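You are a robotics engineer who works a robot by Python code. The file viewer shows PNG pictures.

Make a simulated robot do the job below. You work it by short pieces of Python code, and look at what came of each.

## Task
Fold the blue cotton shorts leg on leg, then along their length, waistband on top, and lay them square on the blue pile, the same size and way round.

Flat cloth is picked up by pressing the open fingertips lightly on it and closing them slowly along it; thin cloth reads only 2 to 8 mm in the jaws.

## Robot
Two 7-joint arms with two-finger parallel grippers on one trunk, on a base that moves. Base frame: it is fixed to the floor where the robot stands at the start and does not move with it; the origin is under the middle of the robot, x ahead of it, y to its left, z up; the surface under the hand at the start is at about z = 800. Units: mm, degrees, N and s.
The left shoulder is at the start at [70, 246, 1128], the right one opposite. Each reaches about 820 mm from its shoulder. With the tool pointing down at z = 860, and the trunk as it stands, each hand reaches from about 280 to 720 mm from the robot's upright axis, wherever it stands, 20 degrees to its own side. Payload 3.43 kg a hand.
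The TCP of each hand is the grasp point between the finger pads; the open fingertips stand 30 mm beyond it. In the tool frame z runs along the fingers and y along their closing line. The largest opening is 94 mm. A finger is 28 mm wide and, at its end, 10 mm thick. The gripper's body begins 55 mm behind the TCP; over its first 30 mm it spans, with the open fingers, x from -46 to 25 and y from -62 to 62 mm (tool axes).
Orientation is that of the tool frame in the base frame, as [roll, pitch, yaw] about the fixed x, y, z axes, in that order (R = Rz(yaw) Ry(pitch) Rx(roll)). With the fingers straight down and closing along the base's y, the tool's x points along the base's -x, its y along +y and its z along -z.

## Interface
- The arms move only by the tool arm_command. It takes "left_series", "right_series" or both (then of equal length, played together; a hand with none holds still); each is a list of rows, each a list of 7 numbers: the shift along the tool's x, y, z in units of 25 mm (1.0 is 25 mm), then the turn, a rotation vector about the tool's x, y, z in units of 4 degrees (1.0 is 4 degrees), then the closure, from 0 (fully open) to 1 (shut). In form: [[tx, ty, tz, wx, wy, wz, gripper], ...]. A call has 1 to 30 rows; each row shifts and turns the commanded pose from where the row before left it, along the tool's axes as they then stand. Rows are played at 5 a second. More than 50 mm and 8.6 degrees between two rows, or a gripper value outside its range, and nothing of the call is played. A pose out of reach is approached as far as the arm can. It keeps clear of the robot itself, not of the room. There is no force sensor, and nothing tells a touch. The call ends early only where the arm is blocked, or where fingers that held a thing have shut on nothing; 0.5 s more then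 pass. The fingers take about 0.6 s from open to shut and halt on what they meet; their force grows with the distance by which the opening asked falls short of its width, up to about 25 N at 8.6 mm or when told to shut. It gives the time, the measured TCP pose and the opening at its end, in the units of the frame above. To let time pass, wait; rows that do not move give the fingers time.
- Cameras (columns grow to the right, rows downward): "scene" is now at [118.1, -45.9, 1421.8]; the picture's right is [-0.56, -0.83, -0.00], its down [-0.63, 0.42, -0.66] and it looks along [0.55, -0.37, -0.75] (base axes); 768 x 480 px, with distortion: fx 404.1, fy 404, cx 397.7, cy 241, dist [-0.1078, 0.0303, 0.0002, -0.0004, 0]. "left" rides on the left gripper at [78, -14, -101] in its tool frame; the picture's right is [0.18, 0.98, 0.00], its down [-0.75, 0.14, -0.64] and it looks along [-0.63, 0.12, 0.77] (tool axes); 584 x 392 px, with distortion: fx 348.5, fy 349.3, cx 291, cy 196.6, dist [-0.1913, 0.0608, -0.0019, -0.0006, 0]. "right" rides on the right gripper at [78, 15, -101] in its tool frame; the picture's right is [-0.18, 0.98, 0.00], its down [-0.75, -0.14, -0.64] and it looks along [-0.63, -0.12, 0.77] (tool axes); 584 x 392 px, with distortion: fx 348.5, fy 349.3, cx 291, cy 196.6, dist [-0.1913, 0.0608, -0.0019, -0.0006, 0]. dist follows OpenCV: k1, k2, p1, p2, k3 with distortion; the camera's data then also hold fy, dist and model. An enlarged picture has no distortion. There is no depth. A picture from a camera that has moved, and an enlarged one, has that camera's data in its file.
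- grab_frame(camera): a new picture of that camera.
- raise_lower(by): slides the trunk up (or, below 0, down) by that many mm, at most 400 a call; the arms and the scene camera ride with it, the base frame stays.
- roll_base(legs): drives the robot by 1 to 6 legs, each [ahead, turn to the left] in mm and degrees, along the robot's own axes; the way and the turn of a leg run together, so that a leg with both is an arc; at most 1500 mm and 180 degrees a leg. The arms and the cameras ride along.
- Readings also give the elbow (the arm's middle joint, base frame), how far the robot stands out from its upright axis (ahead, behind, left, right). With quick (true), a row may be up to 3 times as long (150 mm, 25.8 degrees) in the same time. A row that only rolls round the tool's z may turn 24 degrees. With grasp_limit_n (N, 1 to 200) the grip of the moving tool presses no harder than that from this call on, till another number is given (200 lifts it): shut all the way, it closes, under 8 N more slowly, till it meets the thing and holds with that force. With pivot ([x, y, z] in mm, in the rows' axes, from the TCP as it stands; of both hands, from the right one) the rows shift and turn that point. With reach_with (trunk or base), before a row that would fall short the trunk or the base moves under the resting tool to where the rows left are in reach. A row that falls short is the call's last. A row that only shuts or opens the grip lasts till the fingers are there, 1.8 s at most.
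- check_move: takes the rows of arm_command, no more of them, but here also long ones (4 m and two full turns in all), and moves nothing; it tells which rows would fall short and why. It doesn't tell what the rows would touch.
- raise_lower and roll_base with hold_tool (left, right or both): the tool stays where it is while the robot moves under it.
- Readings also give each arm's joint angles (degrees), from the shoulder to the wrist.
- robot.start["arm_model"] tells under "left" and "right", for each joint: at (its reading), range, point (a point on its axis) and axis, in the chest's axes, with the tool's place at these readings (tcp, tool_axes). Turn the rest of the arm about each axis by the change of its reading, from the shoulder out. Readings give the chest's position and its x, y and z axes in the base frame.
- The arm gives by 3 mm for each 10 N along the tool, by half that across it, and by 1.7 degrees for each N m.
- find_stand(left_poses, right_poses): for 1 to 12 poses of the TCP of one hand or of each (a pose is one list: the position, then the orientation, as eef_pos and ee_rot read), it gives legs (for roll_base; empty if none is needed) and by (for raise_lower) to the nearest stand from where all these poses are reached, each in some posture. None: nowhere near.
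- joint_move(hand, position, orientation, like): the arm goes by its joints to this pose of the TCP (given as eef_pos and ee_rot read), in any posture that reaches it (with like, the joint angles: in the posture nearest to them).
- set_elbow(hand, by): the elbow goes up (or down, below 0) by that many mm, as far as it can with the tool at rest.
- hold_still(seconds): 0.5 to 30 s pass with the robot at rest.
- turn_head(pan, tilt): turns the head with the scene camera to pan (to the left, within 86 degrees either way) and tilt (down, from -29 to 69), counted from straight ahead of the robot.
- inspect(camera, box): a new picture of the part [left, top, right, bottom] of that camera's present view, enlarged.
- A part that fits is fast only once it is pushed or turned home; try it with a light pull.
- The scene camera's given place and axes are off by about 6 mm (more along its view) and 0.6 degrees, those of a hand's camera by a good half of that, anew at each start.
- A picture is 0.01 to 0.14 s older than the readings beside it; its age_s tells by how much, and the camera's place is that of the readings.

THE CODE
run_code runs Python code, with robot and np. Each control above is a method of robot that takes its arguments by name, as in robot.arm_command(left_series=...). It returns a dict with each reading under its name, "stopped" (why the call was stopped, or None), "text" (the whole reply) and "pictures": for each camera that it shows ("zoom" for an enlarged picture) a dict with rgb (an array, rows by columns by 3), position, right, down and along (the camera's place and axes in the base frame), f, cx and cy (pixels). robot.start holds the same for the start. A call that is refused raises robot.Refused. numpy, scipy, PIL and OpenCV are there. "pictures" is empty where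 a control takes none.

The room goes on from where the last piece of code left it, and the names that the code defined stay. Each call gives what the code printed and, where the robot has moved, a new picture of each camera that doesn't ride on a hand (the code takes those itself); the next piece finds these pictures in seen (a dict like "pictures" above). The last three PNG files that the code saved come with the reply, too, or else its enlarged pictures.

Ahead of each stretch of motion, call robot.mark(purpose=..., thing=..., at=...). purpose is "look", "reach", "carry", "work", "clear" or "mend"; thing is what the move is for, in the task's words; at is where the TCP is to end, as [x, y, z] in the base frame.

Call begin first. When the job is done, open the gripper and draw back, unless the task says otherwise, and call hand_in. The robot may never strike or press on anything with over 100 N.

Request:
begin()

```text
The code runs in /workdir/runs/start0.
clock: 0.0
left_eef_pos: [488.2, -31.8, 1115.3]
left_ee_rot: [180.0, 0.0, 180.0]
left_gripper_width: 94.0
left_joint angles: [146.9, -6.4, 42.7, 74.9, 9.1, -91.4, 71.5]
left_elbow: [244.0, 194.0, 1355.0]
right_eef_pos: [350.4, -417.2, 1058.6]
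right_ee_rot: [-180.0, 0.0, 180.0]
right_gripper_width: 94.0
right_joint angles: [94.4, 97.9, 107.7, 123.6, -24.5, -139.3, 81.0]
right_elbow: [57.0, -537.0, 1136.0]
trunk travel left (down, up): [-708.0, 132.0]
robot x, y, heading: [-0.8, 0.6, 0.2]
stands out: [540.0, 270.0, 310.0, 600.0]
chest position: [0.1, -0.2, 1128.0]
chest axes: [[1.0, 0.0, -0.0001], [0.0, 1.0, 0.0002], [0.0001, -0.0002, 1.0]]
head pan, tilt: [-33.9, 48.9]
at 0 s; pictures: scene
```

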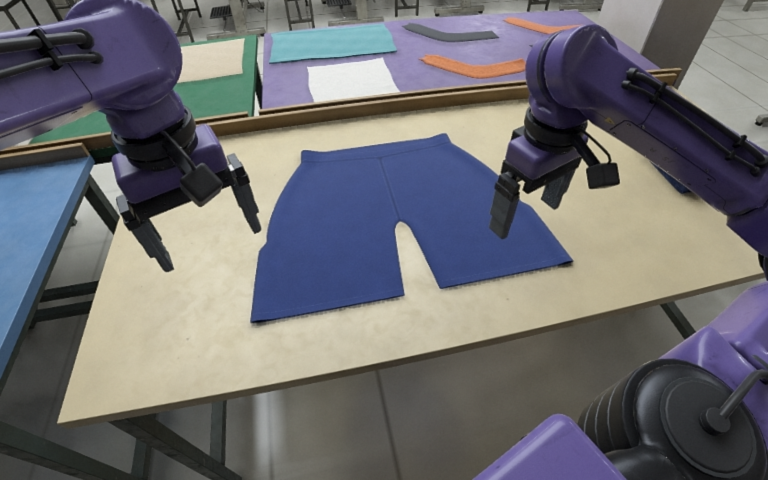

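```python
import json
from PIL import Image
s=robot.start
for k,v in s.items():
    if k=='pictures':
        for c,p in v.items():
            print(c,{kk:(vv if kk!='rgb' else vv.shape) for kk,vv in p.items()})
    else: print(k,v)
for c in ['left','right']:
    r=robot.grab_frame(camera=c)
    p=r['pictures'][c]
    print(c,{kk:(vv if kk!='rgb' else vv.shape) for kk,vv in p.items()})
    Image.fromarray(p['rgb']).save(f'{c}0.png')
```

```text
stopped None
text clock: 0.0
left_eef_pos: [488.2, -31.8, 1115.3]
left_ee_rot: [180.0, 0.0, 180.0]
left_gripper_width: 94.0
left_joint angles: [146.9, -6.4, 42.7, 74.9, 9.1, -91.4, 71.5]
left_elbow: [244.0, 194.0, 1355.0]
right_eef_pos: [350.4, -417.2, 1058.6]
right_ee_rot: [-180.0, 0.0, 180.0]
right_gripper_width: 94.0
right_joint angles: [94.4, 97.9, 107.7, 123.6, -24.5, -139.3, 81.0]
right_elbow: [57.0, -537.0, 1136.0]
trunk travel left (down, up): [-708.0, 132.0]
robot x, y, heading: [-0.8, 0.6, 0.2]
stands out: [540.0, 270.0, 310.0, 600.0]
chest position: [0.1, -0.2, 1128.0]
chest axes: [[1.0, 0.0, -0.0001], [0.0, 1.0, 0.0002], [0.0001, -0.0002, 1.0]]
head pan, tilt: [-33.9, 48.9]
clock 0.0
left_eef_pos [488.2, -31.8, 1115.3]
left_ee_rot [180.0, 0.0, 180.0]
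left_gripper_width 94.0
left_joint angles [146.9, -6.4, 42.7, 74.9, 9.1, -91.4, 71.5]
left_elbow [244.0, 194.0, 1355.0]
right_eef_pos [350.4, -417.2, 1058.6]
right_ee_rot [-180.0, 0.0, 180.0]
right_gripper_width 94.0
right_joint angles [94.4, 97.9, 107.7, 123.6, -24.5, -139.3, 81.0]
right_elbow [57.0, -537.0, 1136.0]
trunk travel left (down, up) [-708.0, 132.0]
robot x, y, heading [-0.8, 0.6, 0.2]
stands out [540.0, 270.0, 310.0, 600.0]
chest position [0.1, -0.2, 1128.0]
chest axes [[1.0, 0.0, -0.0001], [0.0, 1.0, 0.0002], [0.0001, -0.0002, 1.0]]
head pan, tilt [-33.9, 48.9]
scene {'position': array([ 118.1,  -45.9, 1421.8]), 'right': array([-5.578e-01, -8.300e-01, -1.000e-04]), 'down': array([-0.6257,  0.4206, -0.657 ]), 'along': array([ 0.5453, -0.3664, -0.7539]), 'f': 404.1, 'cx': 397.7, 'cy': 241.0, 'fy': 404.0, 'dist': array([-0.1078,  0.0303,  0.0002, -0.0004,  0.    ]), 'model': 'radial', 'age_s': 0.023, 'rgb': (480, 768, 3)}
right {'position': array([ 272.6, -402.7, 1158.7]), 'right': array([ 1.842e-01,  9.829e-01, -6.000e-04]), 'down': array([ 0.7526, -0.1407,  0.6433]), 'along': array([ 0.6322, -0.1189, -0.7656]), 'f': 348.5, 'cx': 291.0, 'cy': 196.6, 'fy': 349.3, 'dist': array([-0.1913,  0.0608, -0.0019, -0.0006,  0.    ]), 'model': 'radial', 'age_s': 0.024, 'rgb': (392, 584, 3)}
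left {'position': array([ 410.5,  -46.5, 1216. ]), 'right': array([-1.840e-01,  9.829e-01, -5.000e-04]), 'down': array([0.7529, 0.1413, 0.6428]), 'along': array([ 0.6319,  0.1179, -0.7661]), 'f': 348.5, 'cx': 291.0, 'cy': 196.6, 'fy': 349.3, 'dist': array([-0.1913,  0.0608, -0.0019, -0.0006,  0.    ]), 'model': 'radial', 'age_s': 0.031, 'rgb': (392, 584, 3)}
arm_model {'left': {'at': [146.89, -6.41, 42.73, 74.86, 9.06, -91.42, 71.49], 'range': [[-66.0, 170.0], [-23.0, 147.0], [-147.0, 147.0], [2.0, 144.0], [-164.0, 164.0], [-164.0, 164.0], [-172.0, 172.0]], 'point': [[69.9, 177.3, 0.0], [69.9, 246.5, 0.0], [117.0, 236.8, 72.3], [244.0, 194.2, 227.3], [329.6, 123.5, 230.0], [487.8, -31.2, 177.5], [487.9, -31.3, 122.5]], 'axis': [[0.0, -1.0, 0.0002], [-0.8377, 0.0001, 0.5461], [-0.5427, 0.1115, -0.8325], [0.6133, 0.7299, -0.302], [-0.6958, 0.6801, 0.2309], [-0.8214, -0.2746, 0.4998], [-0.0005, 0.0003, 1.0]], 'slides': [False, False, False, False, False, False, False], 'tcp': [487.9, -31.3, -12.5], 'tool_axes': [[-1.0, 0.0001, -0.0005], [0.0001, 1.0, -0.0003], [0.0005, -0.0003, -1.0]]}, 'right': {'at': [94.42, 97.92, 107.72, 123.59, -24.47, -139.34, 81.02], 'range': [[-66.0, 170.0], [-23.0, 147.0], [-147.0, 147.0], [2.0, 144.0], [-164.0, 164.0], [-164.0, 164.0], [-172.0, 172.0]], 'point': [[69.9, -176.8, 0.1], [69.9, -246.0, 0.1], [58.0, -332.1, -0.8], [57.3, -536.7, 8.3], [158.9, -516.4, 48.3], [349.9, -416.6, 120.9], [350.0, -416.7, 65.9]], 'axis': [[0.0, -1.0, 0.0002], [0.0771, -0.0002, -0.997], [-0.1374, -0.9905, -0.0104], [-0.3739, 0.0421, 0.9265], [0.8401, 0.4387, 0.3191], [0.8558, -0.1357, -0.4991], [0.0011, -0.001, -1.0]], 'slides': [False, False, False, False, False, False, False], 'tcp': [350.2, -416.8, -69.1], 'tool_axes': [[-1.0, 0.0, -0.0011], [0.0, 1.0, -0.001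], [0.0011, -0.001, -1.0]]}}
left {'position': array([ 410.5,  -46.5, 1216. ]), 'right': array([-1.840e-01,  9.829e-01, -5.000e-04]), 'down': array([0.7529, 0.1413, 0.6428]), 'along': array([ 0.6319,  0.1179, -0.7661]), 'f': 348.5, 'cx': 291.0, 'cy': 196.6, 'fy': 349.3, 'dist': array([-0.1913,  0.0608, -0.0019, -0.0006,  0.    ]), 'model': 'radial', 'age_s': 0.031, 'rgb': (392, 584, 3)}
right {'position': array([ 272.6, -402.7, 1158.7]), 'right': array([ 1.842e-01,  9.829e-01, -6.000e-04]), 'down': array([ 0.7526, -0.1407,  0.6433]), 'along': array([ 0.6322, -0.1189, -0.7656]), 'f': 348.5, 'cx': 291.0, 'cy': 196.6, 'fy': 349.3, 'dist': array([-0.1913,  0.0608, -0.0019, -0.0006,  0.    ]), 'model': 'radial', 'age_s': 0.024, 'rgb': (392, 584, 3)}
at 0 s; pictures: left0.png, right0.png
```

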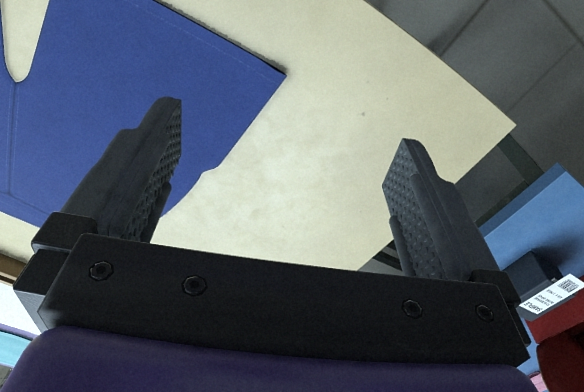

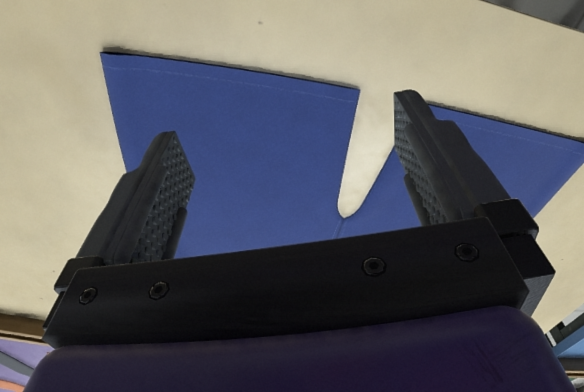

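```python
import cv2
from scipy.spatial.transform import Rotation as Rot
def ray(p,u,v):
    K=np.array([[p['f'],0,p['cx']],[0,p.get('fy',p['f']),p['cy']],[0,0,1.]])
    d=np.array(p.get('dist',np.zeros(5)),float) if p.get('dist',None) is not None else np.zeros(5)
    xy=cv2.undistortPointsIter(np.array([[[u,v]]],float),K,d,None,None,(cv2.TERM_CRITERIA_COUNT|cv2.TERM_CRITERIA_EPS,100,1e-10))[0,0]
    r=xy[0]*np.array(p['right'])+xy[1]*np.array(p['down'])+np.array(p['along'])
    return np.array(p['position'],float),r/np.linalg.norm(r)
def onz(p,u,v,z=800):
    o,r=ray(p,u,v); return o+r*(z-o[2])/r[2]
def proj(p,X):
    X=np.atleast_2d(np.array(X,float))-np.array(p['position'])
    c=np.stack([X@np.array(p['right']),X@np.array(p['down']),X@np.array(p['along'])],1)
    x=c[:,0]/c[:,2];y=c[:,1]/c[:,2]
    d=p.get('dist',None)
    if d is not None:
        k1,k2,p1,p2,k3=d; r2=x*x+y*y; k=1+k1*r2+k2*r2*r2+k3*r2**3
        x,y=x*k+2*p1*x*y+p2*(r2+2*x*x), y*k+p1*(r2+2*y*y)+2*p2*x*y
    out=np.stack([x*p['f']+p['cx'],y*p.get('fy',p['f'])+p['cy']],1)
    out[c[:,2]<=0]=-1e5
    return out
def tri(obs):
    A=np.zeros((3,3));b=np.zeros(3);rs=[]
    for p,u,v in obs:
        o,r=ray(p,u,v);M=np.eye(3)-np.outer(r,r);A+=M;b+=M@o;rs.append((o,M))
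    X=np.linalg.solve(A,b)
    return X,[round(np.linalg.norm(M@(X-o)),1) for o,M in rs]
def ortho(p,x0,x1,y0,y1,z=800,sc=1.0,grid=50):
    # image up=+x, left=+y
    xs=np.arange(x1,x0,-1/sc); ys=np.arange(y1,y0,-1/sc)
    XX,YY=np.meshgrid(xs,ys,indexing='ij')
    uv=proj(p,np.stack([XX.ravel(),YY.ravel(),np.full(XX.size,z)],1)).astype(np.float32)
    im=cv2.remap(p['rgb'],uv[:,0].reshape(XX.shape),uv[:,1].reshape(XX.shape),cv2.INTER_CUBIC)
    im=np.ascontiguousarray(im)
    if grid:
        ov=im.copy()
        for x in range(int(np.ceil(x0/grid)*grid),int(x1),grid):
            r=int((x1-x)*sc); cv2.line(ov,(0,r),(im.shape[1],r),(255,0,0),1)
        for y in range(int(np.ceil(y0/grid)*grid),int(y1),grid):
            c=int((y1-y)*sc); cv2.line(ov,(c,0),(c,im.shape[0]),(255,0,0),1)
        im=cv2.addWeighted(ov,.3,im,.7,0)
        for x in range(int(np.ceil(x0/100)*100),int(x1),100):
            cv2.putText(im,str(x),(2,int((x1-x)*sc)-2),0,.4,(255,255,255),1)
        for y in range(int(np.ceil(y0/100)*100),int(y1),100):
            cv2.putText(im,str(y),(int((y1-y)*sc)+2,12),0,.4,(255,255,255),1)
    return im
def save(im,n): Image.fromarray(im).save(n)
S0=robot.grab_frame(camera='scene')['pictures']['scene']
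L0=robot.grab_frame(camera='left')['pictures']['left']
R0=robot.grab_frame(camera='right')['pictures']['right']
save(ortho(S0,-200,1100,-1200,300,sc=.8),'o.png')
print(tri([(S0,251,322),(L0,287,74)]))
print(tri([(S0,573,263),(R0,101,52)]))
print(tri([(S0,441,288),(R0,360,89)]))
print(tri([(S0,401,221),(R0,345,217),(L0,18,81)]))
print(tri([(S0,58,423),(L0,516,125)]))
z=robot.inspect(camera='scene',box=[560,90,768,260])['pictures']['zoom']; save(z['rgb'],'z1.png')
z=robot.inspect(camera='scene',box=[230,110,590,340])['pictures']['zoom']; save(z['rgb'],'z2.png')
```

```text
(array([569.65814794, -24.52097752, 779.42662954]), [np.float64(2.4), np.float64(2.4)])
(array([ 343.78388729, -653.78962829,  745.48831626]), [np.float64(0.4), np.float64(0.4)])
(array([ 434.3906162 , -355.39201672,  790.12082555]), [np.float64(2.4), np.float64(2.4)])
(array([ 624.93125659, -390.43485716,  790.5706489 ]), [np.float64(5.4), np.float64(3.2), np.float64(2.5)])
(array([559.94742832, 307.64102842, 795.61418165]), [np.float64(6.2), np.float64(6.2)])
at 0 s; pictures: o.png, z1.png, z2.png
```

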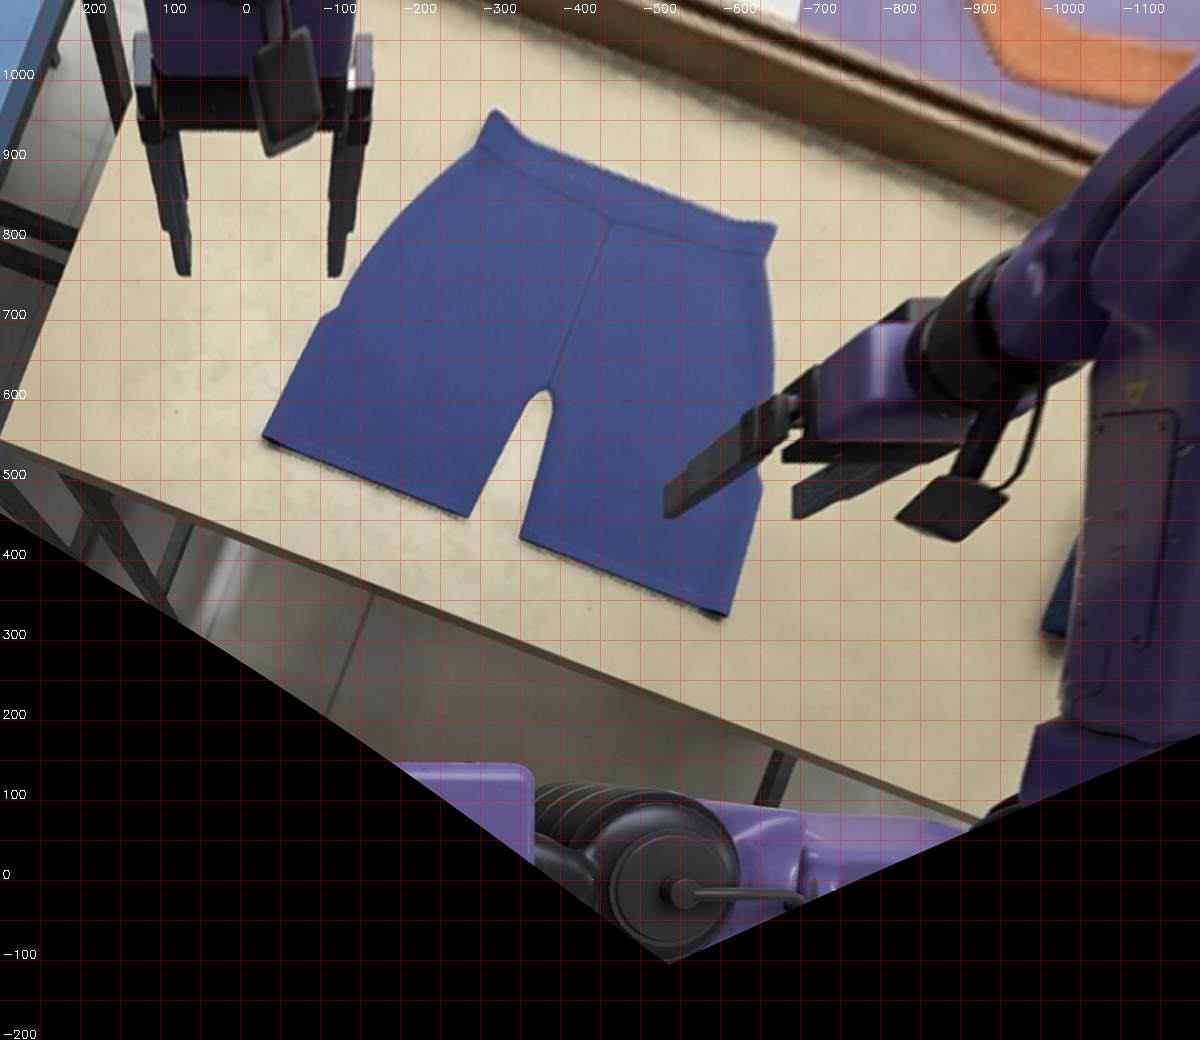

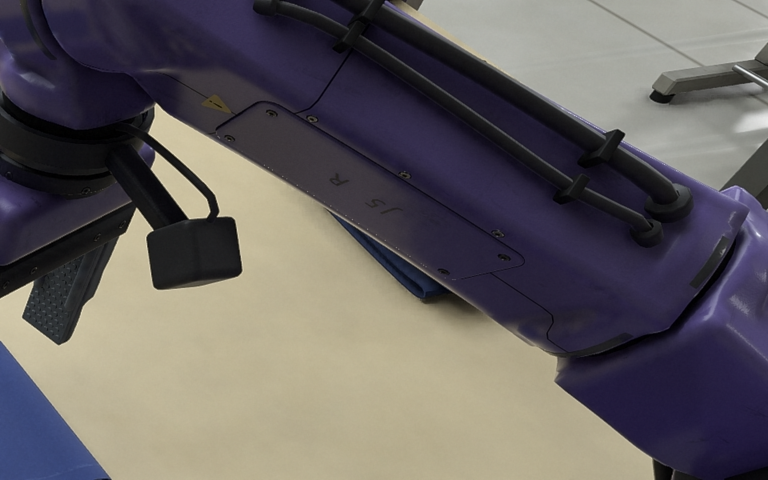

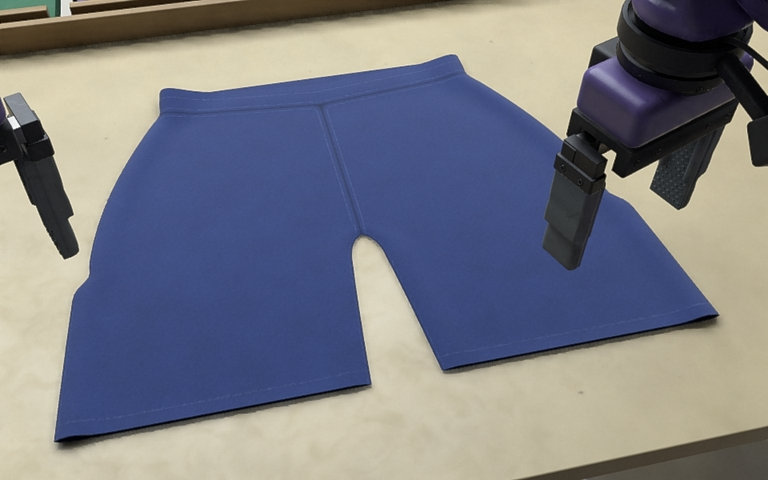

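```python
robot.mark(purpose="look",thing="table edge and room for the base",at=[350,-417,1059])
r=robot.turn_head(pan=-22,tilt=69)
print(r['text'])
S1=robot.grab_frame(camera='scene')['pictures']['scene']
print({k:v for k,v in S1.items() if k!='rgb'})
```

```text
clock: 1.2
left_eef_pos: [488.2, -31.8, 1115.3]
left_ee_rot: [180.0, 0.0, 180.0]
left_gripper_width: 94.0
left_joint angles: [146.9, -6.4, 42.7, 74.9, 9.1, -91.4, 71.5]
left_elbow: [244.0, 194.0, 1355.0]
right_eef_pos: [350.4, -417.3, 1058.6]
right_ee_rot: [-180.0, 0.0, 180.0]
right_gripper_width: 94.0
right_joint angles: [94.4, 97.9, 107.7, 123.6, -24.5, -139.3, 81.0]
right_elbow: [57.0, -537.0, 1136.0]
trunk travel left (down, up): [-708.0, 132.0]
robot x, y, heading: [-0.8, 0.6, 0.2]
stands out: [540.0, 270.0, 310.0, 600.0]
chest position: [0.1, -0.3, 1128.0]
chest axes: [[1.0, 0.0, -0.0001], [0.0, 1.0, 0.0002], [0.0001, -0.0002, 1.0]]
head pan, tilt: [-22.0, 68.6]
{'position': array([ 104.2,  -22.2, 1397.5]), 'right': array([-3.747e-01, -9.272e-01, -2.000e-04]), 'down': array([-0.8633,  0.3489, -0.3647]), 'along': array([ 0.3382, -0.1365, -0.9311]), 'f': 404.1, 'cx': 397.7, 'cy': 241.0, 'fy': 404.0, 'dist': array([-0.1078,  0.0303,  0.0002, -0.0004,  0.    ]), 'model': 'radial', 'age_s': 0.017}
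at 1 s; pictures: scene
```

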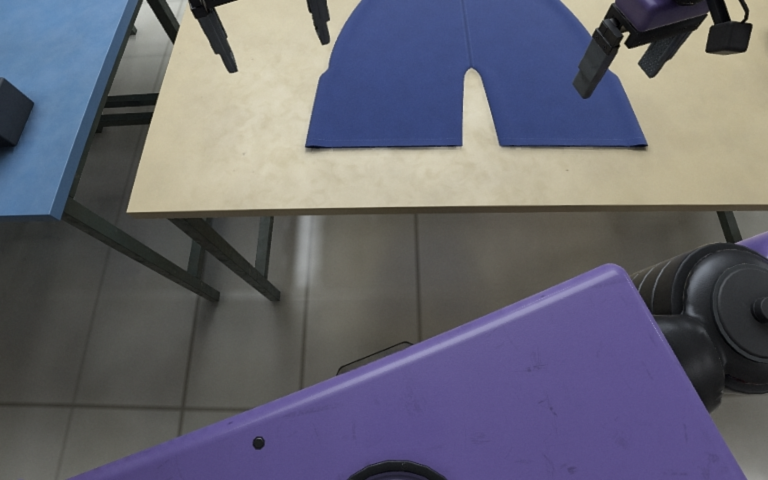

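```python
print('chest edge floor',onz(S1,415,343,0),onz(S1,415,343,300), onz(S1,415,343,1200),onz(S1,615,265,1200),onz(S1,100,470,1200))
a=onz(S1,128,212,797);b=onz(S1,760,205,797);print(a,b,np.degrees(np.arctan2(*(a-b)[:2])))
th=np.radians(-21.6);U=np.array([np.cos(th),np.sin(th),0]);V=np.array([-np.sin(th),np.cos(th),0]);Z=np.array([0,0,1.])
def uv(X): X=np.array(X);return np.round(np.array([X@U,X@V,X[2]]),1)
def W(u,v,z): return u*U+v*V+z*Z
print('edge',uv(a),uv(b))
print('left foot',uv(onz(S1,278,298,0)))
for z in (0,300,500,600,700): print('right leg',z,uv(onz(S1,724,212,z)),uv(onz(S1,733,240,z)),uv(onz(S0,668,305,z)),uv(onz(S0,688,335,z)))
for n,px in dict(hl=(305,147),hli=(462,146),hri=(500,146),hr=(647,146),cr=(472,68)).items(): print(n,uv(onz(S1,*px,800)))
for n,px in dict(hl=(251,322),hr=(573,263),wl=(302,151),wr=(446,133),pile=(684,195),tfr=(681,70)).items(): print(n,uv(onz(S0,*px,800)))
z=robot.inspect(camera='scene',box=[300,300,460,400])['pictures']['zoom']; save(z['rgb'],'z1.png')
z=robot.inspect(camera='scene',box=[640,170,768,250])['pictures']['zoom']; save(z['rgb'],'z2.png')
z=robot.inspect(camera='scene',box=[280,90,400,165])['pictures']['zoom']; save(z['rgb'],'z3.png')
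```

```text
chest edge floor [ 244.18722605 -142.03929541    0.        ] [ 214.13630096 -116.31350749  300.        ] [ 123.98352569  -39.13614372 1200.        ] [ 120.21441366 -152.65372424 1200.        ] [ 122.50851406  117.61963548 1200.        ]
[546.23684648 300.31479803 797.        ] [ 143.01525732 -739.42434574  797.        ] 21.196807590753433
edge [397.3 480.3 797. ] [ 405.2 -634.9  797. ]
left foot [437.7 441.4   0. ]
right leg 0 [  770.7 -1323.      0. ] [  647.4 -1322.6     0. ] [  735.2 -1317.2     0. ] [  588.9 -1310.8     0. ]
right leg 300 [  627.8 -1035.2   300. ] [  531.  -1034.9   300. ] [  606.8 -1039.1   300. ] [  491.4 -1034.1   300. ]
right leg 500 [ 532.5 -843.3  500. ] [ 453.4 -843.1  500. ] [ 521.2 -853.7  500. ] [ 426.4 -849.6  500. ]
right leg 600 [ 484.9 -747.4  600. ] [ 414.6 -747.2  600. ] [ 478.4 -761.   600. ] [ 393.8 -757.3  600. ]
right leg 700 [ 437.3 -651.4  700. ] [ 375.8 -651.2  700. ] [ 435.6 -668.3  700. ] [ 361.3 -665.1  700. ]
hl [518.9 178.9 800. ]
hli [518.5 -98.7 800. ]
hri [ 518.9 -166.7  800. ]
hr [ 523.7 -444.2  800. ]
cr [ 702.9 -132.3  800. ]
hl [526.1 178.6 800. ]
hr [ 525.2 -442.8  800. ]
wl [1008.2   60.1  800. ]
wr [1005.5 -324.   800. ]
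pile [ 652.8 -819.2  800. ]
tfr [ 1238.6 -1289.    800. ]
at 1 s; pictures: z1.png, z2.png, z3.png
```

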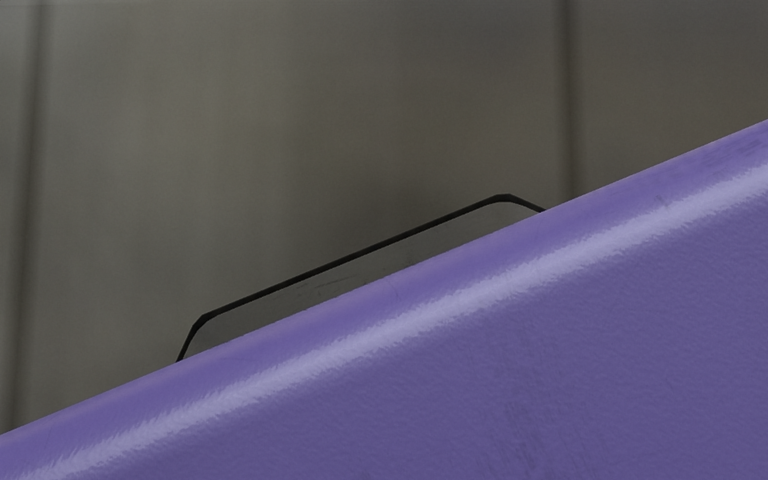

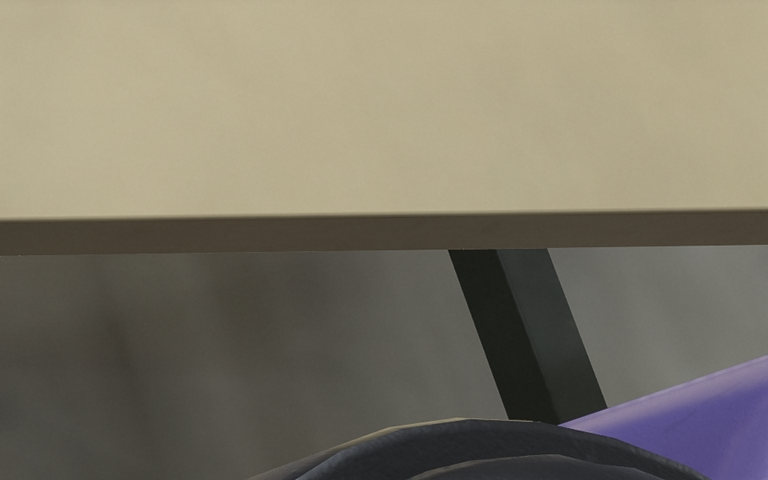

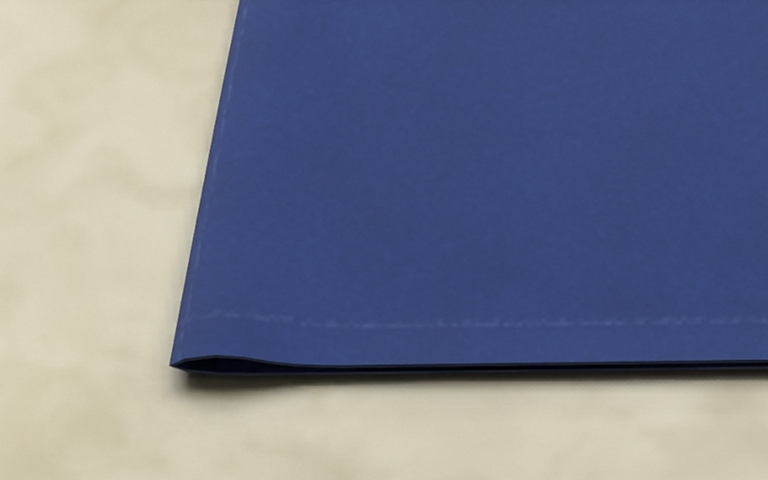

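```python
import time
def stand_of(legs,start=(-0.8,0.6,0.2)):
    x,y,h=start;h=np.radians(h)
    for a,t in legs:
        t=np.radians(t)
        if abs(t)<1e-6: x+=a*np.cos(h);y+=a*np.sin(h)
        else:
            x+=a/t*(np.sin(h+t)-np.sin(h));y+=-a/t*(np.cos(h+t)-np.cos(h));h+=t
    return uv([x,y,0])[:2],round(np.degrees(h-th),1)
for u in (900,990,1100,1200):
    r=robot.find_stand(left_poses=[list(W(u,-50,830))+[180,0,158.4]],right_poses=[list(W(u,-210,830))+[180,0,158.4]])
    print(u,{k:v for k,v in r.items() if k not in('pictures',)})
    if r.get('legs') is not None: print(stand_of(r['legs']))
r=robot.find_stand(left_poses=[list(W(985,-305,830))+[180,0,158.4],list(W(985,45,830))+[180,0,158.4]],right_poses=[list(W(550,-425,830))+[180,0,158.4],list(W(550,160,830))+[180,0,158.4]])
print(r['text']); 
if r.get('legs') is not None: print(stand_of(r['legs']))
```

```text
900 {'stopped': None, 'text': 'legs: [[0.0, -45.0], [424.3, 0.0], [0.0, 30.0]]\nby: 0.0', 'legs': [[0.0, -45.0], [424.3, 0.0], [0.0, 30.0]], 'by': 0.0}
(array([ 389. , -166.9]), np.float64(6.8))
990 {'stopped': None, 'text': 'legs: [[0.0, -31.0], [437.3, 0.0], [0.0, 1.0]]\nby: 0.0', 'legs': [[0.0, -31.0], [437.3, 0.0], [0.0, 1.0]], 'by': 0.0}
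(array([430.7, -69.7]), np.float64(-8.2))
1100 {'stopped': None, 'text': 'legs: None\nby: None', 'legs': None, 'by': None}
1200 {'stopped': None, 'text': 'legs: None\nby: None', 'legs': None, 'by': None}
legs: None
by: None
at 1 s; pictures: scene
```

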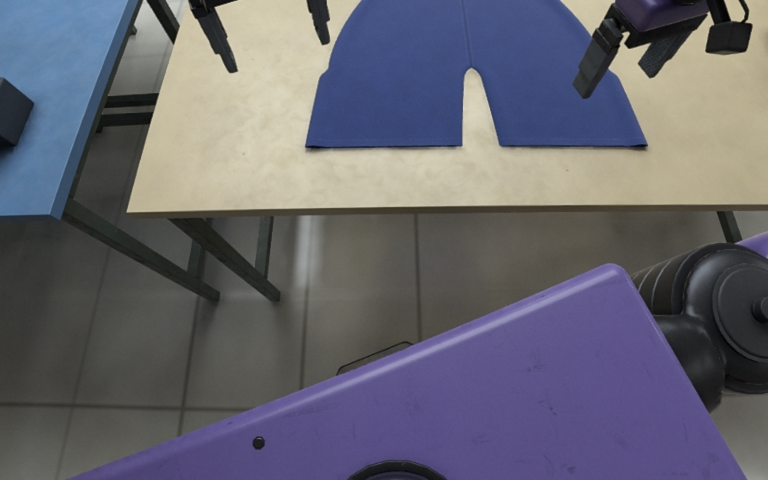

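```python
def fs(L=None,R=None):
    kw={}
    if L: kw['left_poses']=L
    if R: kw['right_poses']=R
    r=robot.find_stand(**kw)
    return (r['legs'],r['by'],stand_of(r['legs']) if r['legs'] is not None else None)
for u,v in ((1020,-130),(1050,-130),(1075,-130),(990,-500),(990,-900),(800,-950),(600,-1200),(-900,0),(-1300,0),(0,1300),(0,-1500)):
    t=time.time()
    print(u,v,fs([list(W(u,v+80,830))+[180,0,158.4]],[list(W(u,v-80,830))+[180,0,158.4]]),round(time.time()-t,1))
```

```text
1020 -130 ([[0.0, -31.0], [437.3, 0.0], [0.0, 16.0]], -100.0, (array([430.7, -69.7]), np.float64(6.8))) 0.4
1050 -130 (None, None, None) 0.2
1075 -130 (None, None, None) 0.2
990 -500 ([[0.0, -69.4], [640.8, 0.0], [0.0, 54.4]], -100.0, (array([ 431.1, -472.9]), np.float64(6.8))) 0.2
990 -900 ([[0.0, -85.2], [903.1, 0.0], [0.0, 55.2]], -100.0, (array([ 403.4, -807.2]), np.float64(-8.2))) 0.2
800 -950 ([[0.0, -85.2], [903.1, 0.0], [0.0, 70.2]], 0.0, (array([ 403.4, -807.2]), np.float64(6.8))) 0.2
600 -1200 ([[0.0, 81.3], [-986.5, 0.0], [0.0, -111.3]], 0.0, (array([ 222.6, -960.6]), np.float64(-8.2))) 0.2
-900 0 ([[0.0, -29.7], [-604.7, 0.0], [0.0, 29.7]], 0.0, (array([-599.9,   83.4]), np.float64(21.8))) 0.1
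-1300 0 ([[0.0, -22.6], [-975.0, 0.0], [0.0, 22.6]], 0.0, (array([-975.9,   13.9]), np.float64(21.8))) 0.1
0 1300 ([[0.0, 81.3], [986.5, 0.0], [0.0, -81.3]], 0.0, (array([-224.6,  961.1]), np.float64(21.8))) 0.1
0 -1500 ([[0.0, 76.0], [-1236.9, 0.0], [0.0, -76.0]], 0.0, (array([  166.9, -1225.2]), np.float64(21.8))) 0.1
at 1 s; pictures: scene
```

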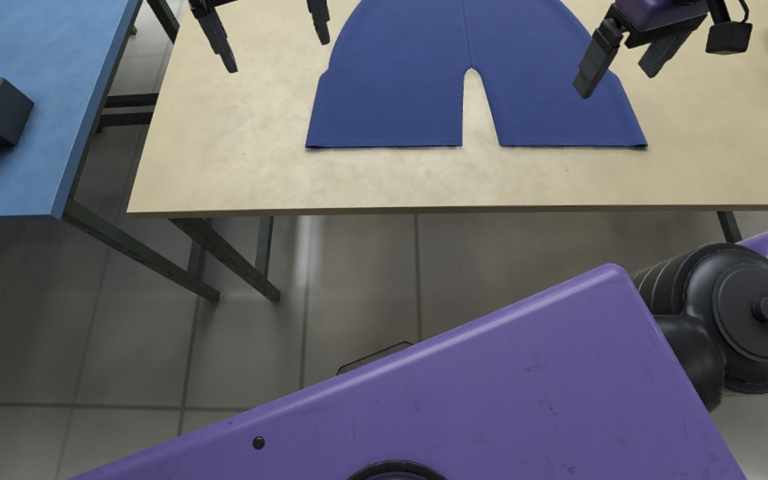

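```python
AM=robot.start['arm_model']
def rotm(a,t):
    K=np.array([[0,-a[2],a[1]],[a[2],0,-a[0]],[-a[1],a[0],0]]);return np.eye(3)+np.sin(t)*K+(1-np.cos(t))*K@K
class Arm:
    def __init__(s,h):
        m=AM[h];s.q0=np.array(m['at']);s.lim=np.array(m['range']);s.p=np.array(m['point']);s.a=np.array(m['axis']);s.a/=np.linalg.norm(s.a,axis=1)[:,None]
        s.t=np.array(m['tcp']);s.R=np.array(m['tool_axes']).T
    def fk(s,q):
        R=np.eye(3);t=np.zeros(3);P=[];A=[]
        for i in range(7):
            P.append(R@s.p[i]+t);A.append(R@s.a[i])
            Ri=rotm(s.a[i],np.radians(q[i]-s.q0[i]));t=t+R@(s.p[i]-Ri@s.p[i]);R=R@Ri
        return R@s.t+t,R@s.R,np.array(P),np.array(A)
    def ik(s,p,R,q,it=60):
        q=np.array(q,float)
        for k in range(it):
            t,Rc,P,A=s.fk(q)
            e=np.r_[p-t,200*Rot.from_matrix(R@Rc.T).as_rotvec()]
            if np.linalg.norm(e)<.3:break
            J=np.vstack([np.cross(A,t-P).T,200*A.T])
            free=np.ones(7)
            for _ in range(2):
                Jf=J*free
                dq=np.degrees(Jf.T@np.linalg.solve(Jf@Jf.T+100*np.eye(6),e))
                bad=((q+dq<s.lim[:,0]+2)&(dq<0))|((q+dq>s.lim[:,1]-2)&(dq>0))
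                if not bad.any():break
                free[bad]=0
            dq*=min(1,15/max(1e-9,np.abs(dq).max()))
            q=np.clip(q+dq,s.lim[:,0]+2,s.lim[:,1]-2)
        return q,np.linalg.norm(e)
arms={h:Arm(h) for h in('left','right')}
for h in arms:
    t,R,P,A=arms[h].fk(arms[h].q0);print(h,t,np.linalg.norm(P[3]-P[1]),np.linalg.norm(P[5]-P[3]))
    best=0
    for e in range(2,40,2):
        q=arms[h].q0.copy();q[3]=e;t,R,P,A=arms[h].fk(q);print(e,round(np.linalg.norm(P[5]-P[1])),end='; ')
    q[3]=142;t,R,P,A=arms[h].fk(q);print('min',np.linalg.norm(P[5]-P[1]))
# stand search by wrist distance
def wr(p,zdir): return np.array(p,float)-190*np.array(zdir)/np.linalg.norm(zdir)
def zd(lean,tilt):
    # lean: fingers point to +u ; tilt: fingers point to +v
    l,t=np.radians([lean,tilt]);return np.array([np.sin(l),np.cos(l)*np.sin(t),-np.cos(l)*np.cos(t)])
def score(ub,vb,t,Ls,Rs,zc=1028):
    c,s=np.cos(np.radians(t)),np.sin(np.radians(t));out=[];xs=[]
    for sg,ws in((1,Ls),(-1,Rs)):
        sh=np.array([ub+70*c-sg*246*s,vb+70*s+sg*246*c,zc])
        for w in ws:
            out.append(np.linalg.norm(w-sh))
            d=w[:2]-[ub,vb];xs.append((d[0]*c+d[1]*s))
    return max(out),min(xs)
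for name,(tR,tL,lean) in dict(vert=(0,0,0),lean30=(0,0,30),RtoL=(0,-35,30),LtoR=(35,0,30),both=(35,-35,0)).items():
    Ls=[wr([985,-305,830],zd(lean,tR)),wr([985,45,830],zd(lean,tL))]
    Rs=[wr([550,-425,830],zd(0,tR)),wr([550,160,830],zd(0,tL))]
    res=[]
    for ub in range(150,400,10):
        for vb in range(-400,300,20):
            for t in range(-70,30,5):
                m,x=score(ub,vb,t,Ls,Rs)
                if x>230: res.append((round(m),ub,vb,t,round(x)))
    print(name,sorted(res)[:3])
```

```text
left [487.9 -31.3 -12.5] 291.0522118108708 335.7434139339147
2 625; 4 626; 6 626; 8 627; 10 627; 12 627; 14 627; 16 626; 18 626; 20 625; 22 624; 24 623; 26 621; 28 620; 30 618; 32 616; 34 614; 36 612; 38 609; min 262.6518452346965
right [ 350.2 -416.8  -69.1] 291.0884573458728 335.7343146001016
2 625; 4 626; 6 626; 8 627; 10 627; 12 627; 14 627; 16 626; 18 626; 20 625; 22 624; 24 623; 26 621; 28 620; 30 618; 32 616; 34 614; 36 612; 38 609; min 262.67294533208667
vert [(680, 310, -240, 0, 240), (687, 310, -260, 0, 240), (688, 280, -240, -5, 234)]
lean30 [(629, 310, -200, 0, 240), (632, 300, -200, 0, 250), (632, 310, -180, 0, 240)]
RtoL [(669, 310, -120, 0, 240), (676, 300, -120, 0, 250), (678, 310, -140, 0, 240)]
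LtoR [(667, 310, -220, 0, 240), (668, 310, -240, 0, 240), (669, 280, -220, -5, 236)]
both [(756, 310, -220, 0, 240), (758, 300, -220, 0, 250), (761, 310, -200, 0, 240)]
at 1 s; pictures: none, as the robot has not moved
```

```python
robot.mark(purpose="reach",thing="blue cotton shorts (turn toward the table, pile in view)",at=[-66,-541,1059])
r=robot.roll_base(legs=[[0,-47]])
print(r['text'])
r=robot.turn_head(pan=-22,tilt=36)
S2=robot.grab_frame(camera='scene')['pictures']['scene']
print(proj(S2,W(770,-980,830)))
```

```text
clock: 3.9
left_eef_pos: [315.3, -374.4, 1115.4]
left_ee_rot: [-180.0, 0.0, 133.8]
left_gripper_width: 94.0
left_joint angles: [146.9, -6.5, 42.7, 74.8, 9.1, -91.5, 71.5]
left_elbow: [309.0, -42.0, 1355.0]
right_eef_pos: [-58.2, -541.7, 1058.7]
right_ee_rot: [180.0, 0.0, 133.8]
right_gripper_width: 94.0
right_joint angles: [94.5, 97.9, 107.7, 123.6, -24.4, -139.4, 81.0]
right_elbow: [-348.0, -413.0, 1136.0]
trunk travel left (down, up): [-708.0, 132.0]
robot x, y, heading: [0.6, -1.7, -46.0]
stands out: [540.0, 270.0, 310.0, 600.0]
chest position: [0.3, -0.3, 1128.0]
chest axes: [[0.6923, -0.7216, -0.0003], [0.7216, 0.6923, 0.0], [0.0002, -0.0002, 1.0]]
head pan, tilt: [-22.0, 68.6]
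[[440.60716121 190.64474912]]
at 5 s; pictures: scene
```

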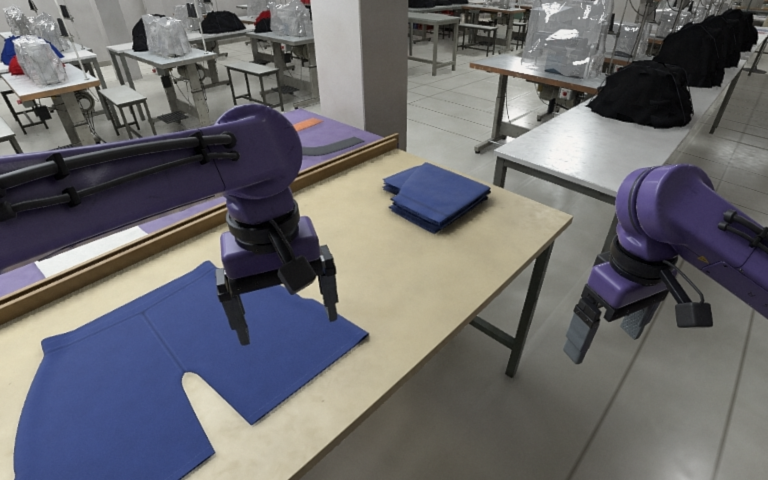

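```python
P2=robot.inspect(camera='scene',box=[374,155,502,240])['pictures']['zoom']; save(P2['rgb'],'z1.png')
def orthoT(p,u0,u1,v0,v1,z=800,sc=1.0,grid=50):
    us=np.arange(u1,u0,-1/sc); vs=np.arange(v1,v0,-1/sc)
    UU,VV=np.meshgrid(us,vs,indexing='ij')
    X=UU.ravel()[:,None]*U+VV.ravel()[:,None]*V+z*Z
    q=proj(p,X).astype(np.float32)
    im=np.ascontiguousarray(cv2.remap(p['rgb'],q[:,0].reshape(UU.shape),q[:,1].reshape(UU.shape),cv2.INTER_CUBIC))
    if grid:
        ov=im.copy()
        for x in range(int(np.ceil(u0/grid)*grid),int(u1),grid):
            r=int((u1-x)*sc); cv2.line(ov,(0,r),(im.shape[1],r),(255,0,0),1)
        for y in range(int(np.ceil(v0/grid)*grid),int(v1),grid):
            c=int((v1-y)*sc); cv2.line(ov,(c,0),(c,im.shape[0]),(255,0,0),1)
        im=cv2.addWeighted(ov,.25,im,.75,0)
        st=100 if sc<2 else 50
        for x in range(int(np.ceil(u0/st)*st),int(u1),st):
            cv2.putText(im,str(x),(2,int((u1-x)*sc)-2),0,.45,(255,255,0),1)
        for y in range(int(np.ceil(v0/st)*st),int(v1),st):
            cv2.putText(im,str(y),(int((v1-y)*sc)+2,12),0,.45,(255,255,0),1)
    return im
def gam(im,g=.6): return (255*(im/255.)**g).astype(np.uint8)
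save(gam(orthoT(P2,560,1050,-1250,-720,z=840,sc=2)),'o.png')
P2b=robot.inspect(camera='scene',box=[378,168,442,238])['pictures']['zoom']; save(gam(P2b['rgb']),'z2.png')
```

```text
at 5 s; pictures: z1.png, o.png, z2.png
```

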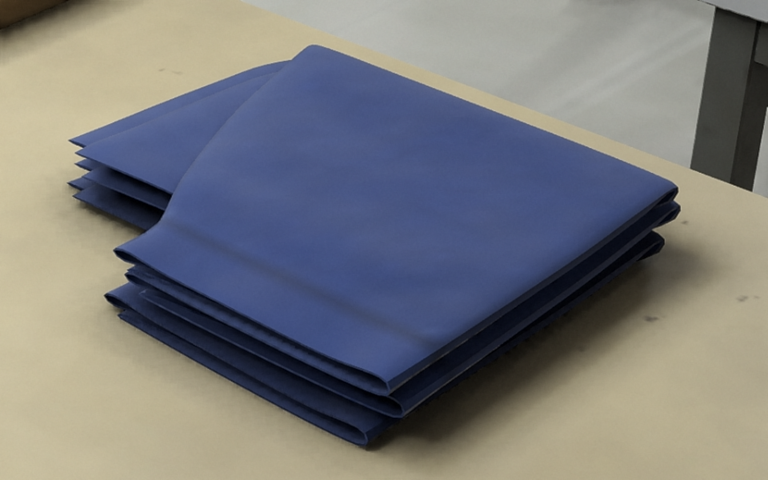

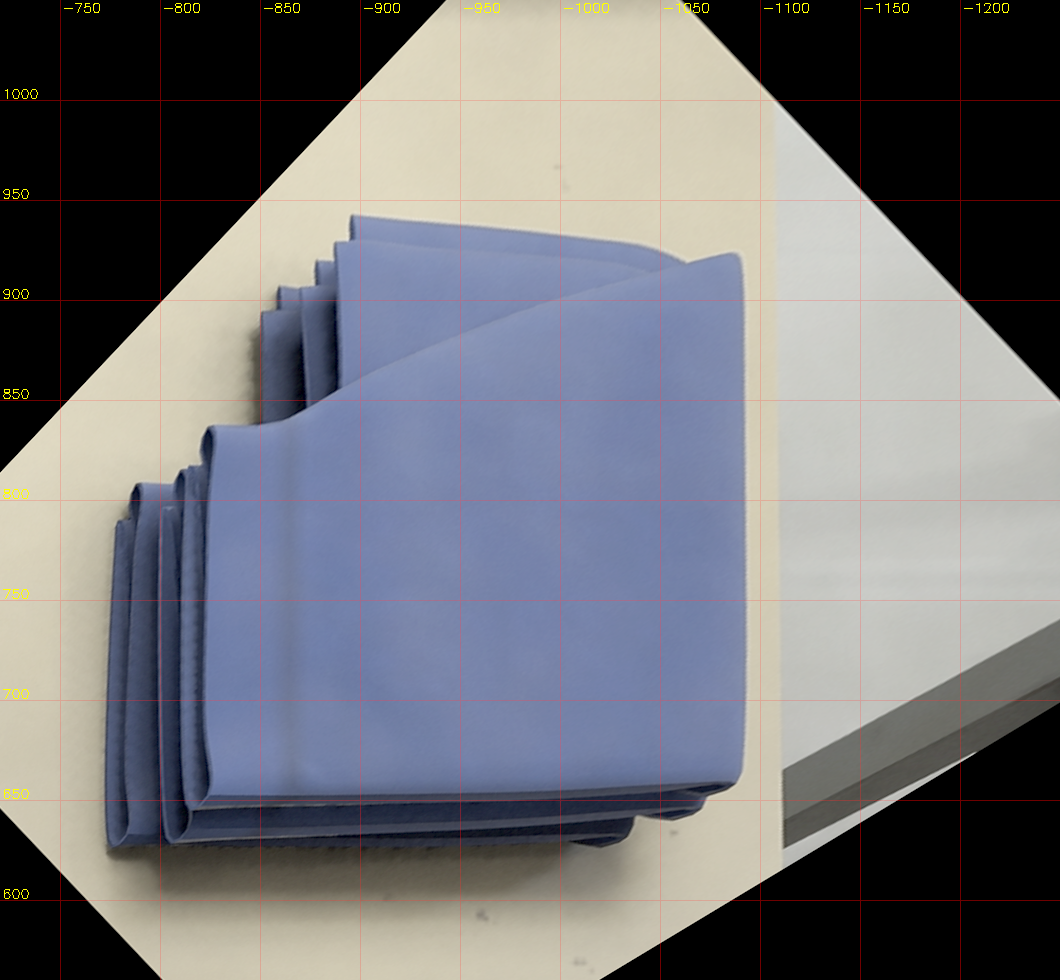

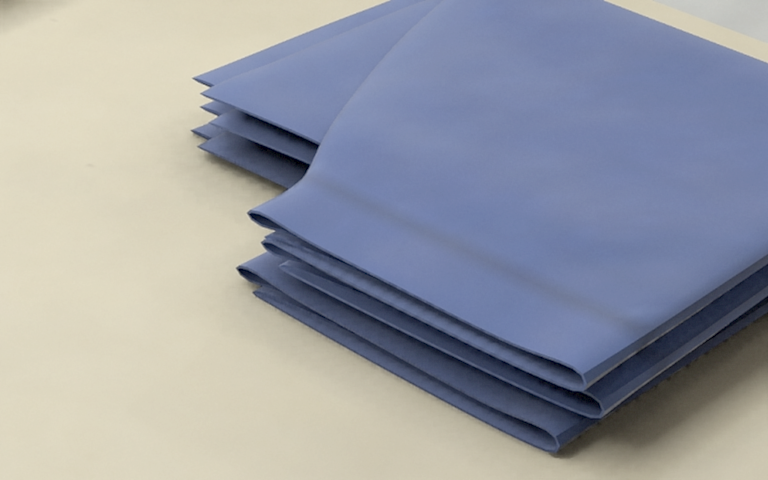

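```python
L2=robot.grab_frame(camera='left')['pictures']['left']; save(L2['rgb'],'l.png')
A=robot.inspect(camera='scene',box=[0,250,384,480])['pictures']['zoom']; save(gam(A['rgb'],.8),'z1.png')
B=robot.inspect(camera='scene',box=[20,300,148,400])['pictures']['zoom']; 
im=B['rgb'].astype(float); g=im[...,2]; g=cv2.GaussianBlur(g,(0,0),1.5); save(np.clip((g-np.median(g))*8+128,0,255).astype(np.uint8),'z2.png')
```

```text
at 5 s; pictures: l.png, z1.png, z2.png
```

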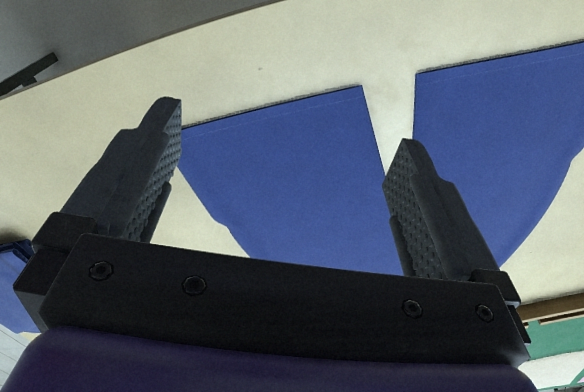

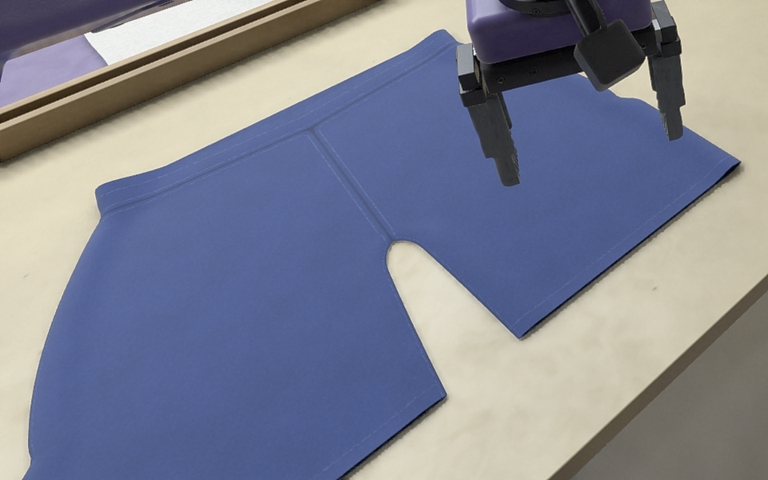

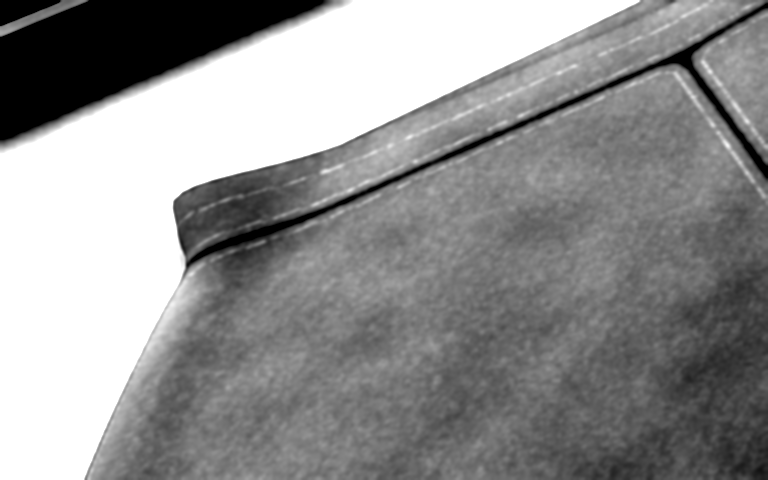

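```python
def dark(p,u,v,w=4):
    g=p['rgb'].astype(float).mean(2);u=int(u);v=int(v);c=g[v-w:v+w+1,u-w:u+w+1];c=np.clip(np.median(c)-c-3,0,None)**2
    yy,xx=np.mgrid[v-w:v+w+1,u-w:u+w+1];return (xx*c).sum()/c.sum(),(yy*c).sum()/c.sum()
o=[(L2,*dark(L2,260,68)),(R0,*dark(R0,260,22)),(A,*dark(A,655,288,7))]
X,e=tri(o);print('speck',uv(X),e)
X,e=tri(o[:2]);print('speck hands',uv(X),e)
X,e=tri([(L2,362,85),(R0,360,89),(A,521,338),(S1,500,146)]);print('hem R in',uv(X),e)
X,e=tri([(L2,362,85),(R0,360,89)]);print('hem R in hands',uv(X),e)
X,e=tri([(L2,415,73),(A,447,397),(S1,462,146)]);print('hem L in',uv(X),e)
X,e=tri([(R0,101,52),(A,741,162),(S1,647,147)]);print('hem R out',uv(X),e)
X,e=tri([(L0,287,74),(S0,251,322),(S1,305,148)]);print('hem L out',uv(X),e)
for z in (790,800,810):
  print(z)
  for n,p,px in (('hemR',R0,(101,52)),('hemRin R0',R0,(360,89)),('hemRin L2',L2,(362,85)),('hemRin A',A,(521,338)),('hemLin L2',L2,(415,73)),('hemL',L0,(287,74)),('wL',A,(96,190)),('wR',A,(443,29)),('wc',A,(312,130)),('crotch',A,(395,240))):
    print('  ',n,uv(onz(p,*px,z)))
```

```text
speck [ 489.9 -289.9  784.5] [np.float64(2.6), np.float64(1.1), np.float64(1.8)]
speck hands [ 489.8 -288.9  787. ] [np.float64(1.8), np.float64(1.8)]
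hem R in [ 536.1 -170.2  788.3] [np.float64(7.8), np.float64(1.9), np.float64(4.4), np.float64(7.6)]
hem R in hands [ 542.2 -166.1  783.7] [np.float64(2.9), np.float64(2.9)]
hem L in [ 534.1 -100.5  788.9] [np.float64(7.5), np.float64(2.9), np.float64(6.5)]
hem R out [ 553.5 -472.8  762. ] [np.float64(0.7), np.float64(4.2), np.float64(4.8)]
hem L out [543.  189.1 767. ] [np.float64(2.7), np.float64(3.9), np.float64(3.0)]
790
   hemR [ 543.4 -458.7  790. ]
   hemRin R0 [ 537.1 -169.2  790. ]
   hemRin L2 [ 542.3 -165.6  790. ]
   hemRin A [ 534.5 -174.3  790. ]
   hemLin L2 [540.4 -95.9 790. ]
   hemL [534.7 187.3 790. ]
   wL [1028.4   61.1  790. ]
   wR [1023.8 -332.8  790. ]
   wc [ 951.1 -135.4  790. ]
   crotch [ 723.8 -139.   790. ]
800
   hemR [ 539.6 -453.7  800. ]
   hemRin R0 [ 533.4 -172.1  800. ]
   hemRin L2 [ 537.9 -166.8  800. ]
   hemRin A [ 528. -173.  800.]
   hemLin L2 [536.1 -98.6 800. ]
   hemL [531.5 185.4 800. ]
   wL [1014.3   58.8  800. ]
   wR [1009.7 -329.1  800. ]
   wc [ 938.2 -134.6  800. ]
   crotch [ 714.3 -138.2  800. ]
810
   hemR [ 535.7 -448.7  810. ]
   hemRin R0 [ 529.7 -174.9  810. ]
   hemRin L2 [ 533.5 -167.9  810. ]
   hemRin A [ 521.5 -171.7  810. ]
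   hemLin L2 [ 531.7 -101.4  810. ]
   hemL [528.3 183.6 810. ]
   wL [1000.2   56.5  810. ]
   wR [ 995.7 -325.3  810. ]
   wc [ 925.2 -133.9  810. ]
   crotch [ 704.9 -137.4  810. ]
at 5 s; pictures: none, as the robot has not moved
```

```python
T2W=np.stack([U,V,Z],1)
def Rt(yaw,tilt=0,lean=0):
    # tool rotation in table axes; tilt>0: fingers point to +v; lean>0: fingers point to +u
    return (Rot.from_euler('x',tilt,degrees=True)*Rot.from_euler('y',-lean,degrees=True)*Rot.from_euler('z',yaw,degrees=True)*Rot.from_euler('x',180,degrees=True)).as_matrix()
ST={}
def upd(r):
    for k,v in r.items():
        if k not in('pictures','text'): ST[k]=v
    return r
def state(): 
    return ST
upd(r)
def pose(h):
    return T2W.T@np.array(ST[h+'_eef_pos']), T2W.T@Rot.from_euler('xyz',ST[h+'_ee_rot'],degrees=True).as_matrix()
def stand():
    c=np.array(ST['chest position']);a=np.array(ST['chest axes'])[0];return np.r_[(T2W.T@c)[:2],np.degrees(np.arctan2(a[1],a[0])-th),c[2]]
def rows(start,poses,grips):
    p,R=start;out=[]
    for (p2,R2),g in zip(poses,grips):
        out.append([float(x) for x in np.r_[R.T@(np.array(p2)-p)/25,Rot.from_matrix(R.T@R2).as_rotvec(degrees=True)/4,g]]);p,R=np.array(p2,float),R2
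    return out
def Rz(d): return Rot.from_euler('z',d,degrees=True).as_matrix()
def rel(st,p,R):
    M=Rz(-st[2]);return M@(np.array(p,float)-[st[0],st[1],st[3]]),M@R
def as_now(st,p,R):
    s=stand();q,Q=rel(st,p,R);M=Rz(s[2]);return M@q+[s[0],s[1],s[3]],M@Q
def chk(st,L=None,Rr=None):
    kw={}
    for h,ps in(('left',L),('right',Rr)):
        if ps: kw[h+'_series']=rows(pose(h),[as_now(st,*x) for x in ps],[0]*len(ps))
    return robot.check_move(**kw)['text']
print(stand())
def foldpose(which,s,tilt=30,z0=800):
    # s 0..1
    vc=-135
    u,r,y0,y1={'hem':(574,276,135,225),'waist':(969,151,225,135)}[which]
    ph=np.pi*s;n=1.7
    x=-np.sign(np.cos(ph))*abs(np.cos(ph))**(2/n)*r;h=.85*r*abs(np.sin(ph))**(2/n)
    R=Rt(y0+(y1-y0)*s,-tilt*np.clip((s-.3)/.6,0,1))
    return np.array([u,vc+x,z0+h+20*s])-30*R[:,2],R
def wd(st,h,p,R):
    q,Q=rel(st,p,R);w=q-190*Q[:,2];return np.linalg.norm(w-[70,246 if h=='left' else -246,0]),min(w[0],q[0])
ss=np.linspace(0,1,13)
for tilt in (0,30,45):
    for nm,sl in (('all',ss),('first',ss[:7]),('second',ss[6:])):
        P=[('left',*foldpose('waist',s,tilt)) for s in sl]+[('right',*foldpose('hem',s,tilt)) for s in sl]
        Wr=np.array([p-190*R[:,2] for h,p,R in P]);sg=np.array([1 if h=='left' else -1 for h,p,R in P])
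        res=[]
        for ub in range(200,400,10):
            for vb in range(-300,200,20):
                for t in range(-60,20,5):
                    c,s_=np.cos(np.radians(t)),np.sin(np.radians(t))
                    d=Wr-[ub,vb,1100];x=d[:,0]*c+d[:,1]*s_;y=-d[:,0]*s_+d[:,1]*c
                    if x.min()>240: res.append((round(np.sqrt((x-70)**2+(y-246*sg)**2+d[:,2]**2).max()),ub,vb,t))
        print(tilt,nm,sorted(res)[:3])
print(chk((310,-80,-40,1128),[foldpose('waist',s) for s in ss[:7]],[foldpose('hem',s) for s in ss[:7]]))
```

```text
[ 1.74597172e-02 -3.15745401e-01 -2.45628567e+01  1.12800000e+03]
0 all [(653, 330, -240, 0), (654, 330, -220, 0), (656, 320, -240, 0)]
0 first [(516, 390, 40, -60), (522, 360, 20, -60), (523, 380, 40, -60)]
0 second [(606, 330, -180, 0), (613, 330, -160, 0), (615, 330, -200, 0)]
30 all [(686, 330, -160, 0), (693, 320, -160, 0), (696, 330, -140, 0)]
30 first [(547, 390, 80, -60), (551, 360, 60, -60), (553, 380, 80, -60)]
30 second [(628, 330, -100, 0), (629, 330, -80, 0), (631, 320, -100, 0)]
45 all [(707, 330, -120, 0), (715, 320, -120, 0), (715, 330, -140, 0)]
45 first [(563, 390, 100, -60), (566, 360, 80, -60), (569, 380, 100, -60)]
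45 second [(638, 330, -40, 0), (639, 330, -60, 0), (642, 320, -60, 0)]
right hand would fall short: row 7 (row 7: the arm would meet the robot's body; short by 11.0 mm and 2.0 degrees; no clear posture reaches the last pose from here; it does with the base -100.0 mm ahead and 0.0 to the left; it does with the tool turned by [12.0, 9.0, -2.0] degrees about the base axes; with reach_with the robot looks for a place from which the rows are in reach)
at 5 s; pictures: scene
```

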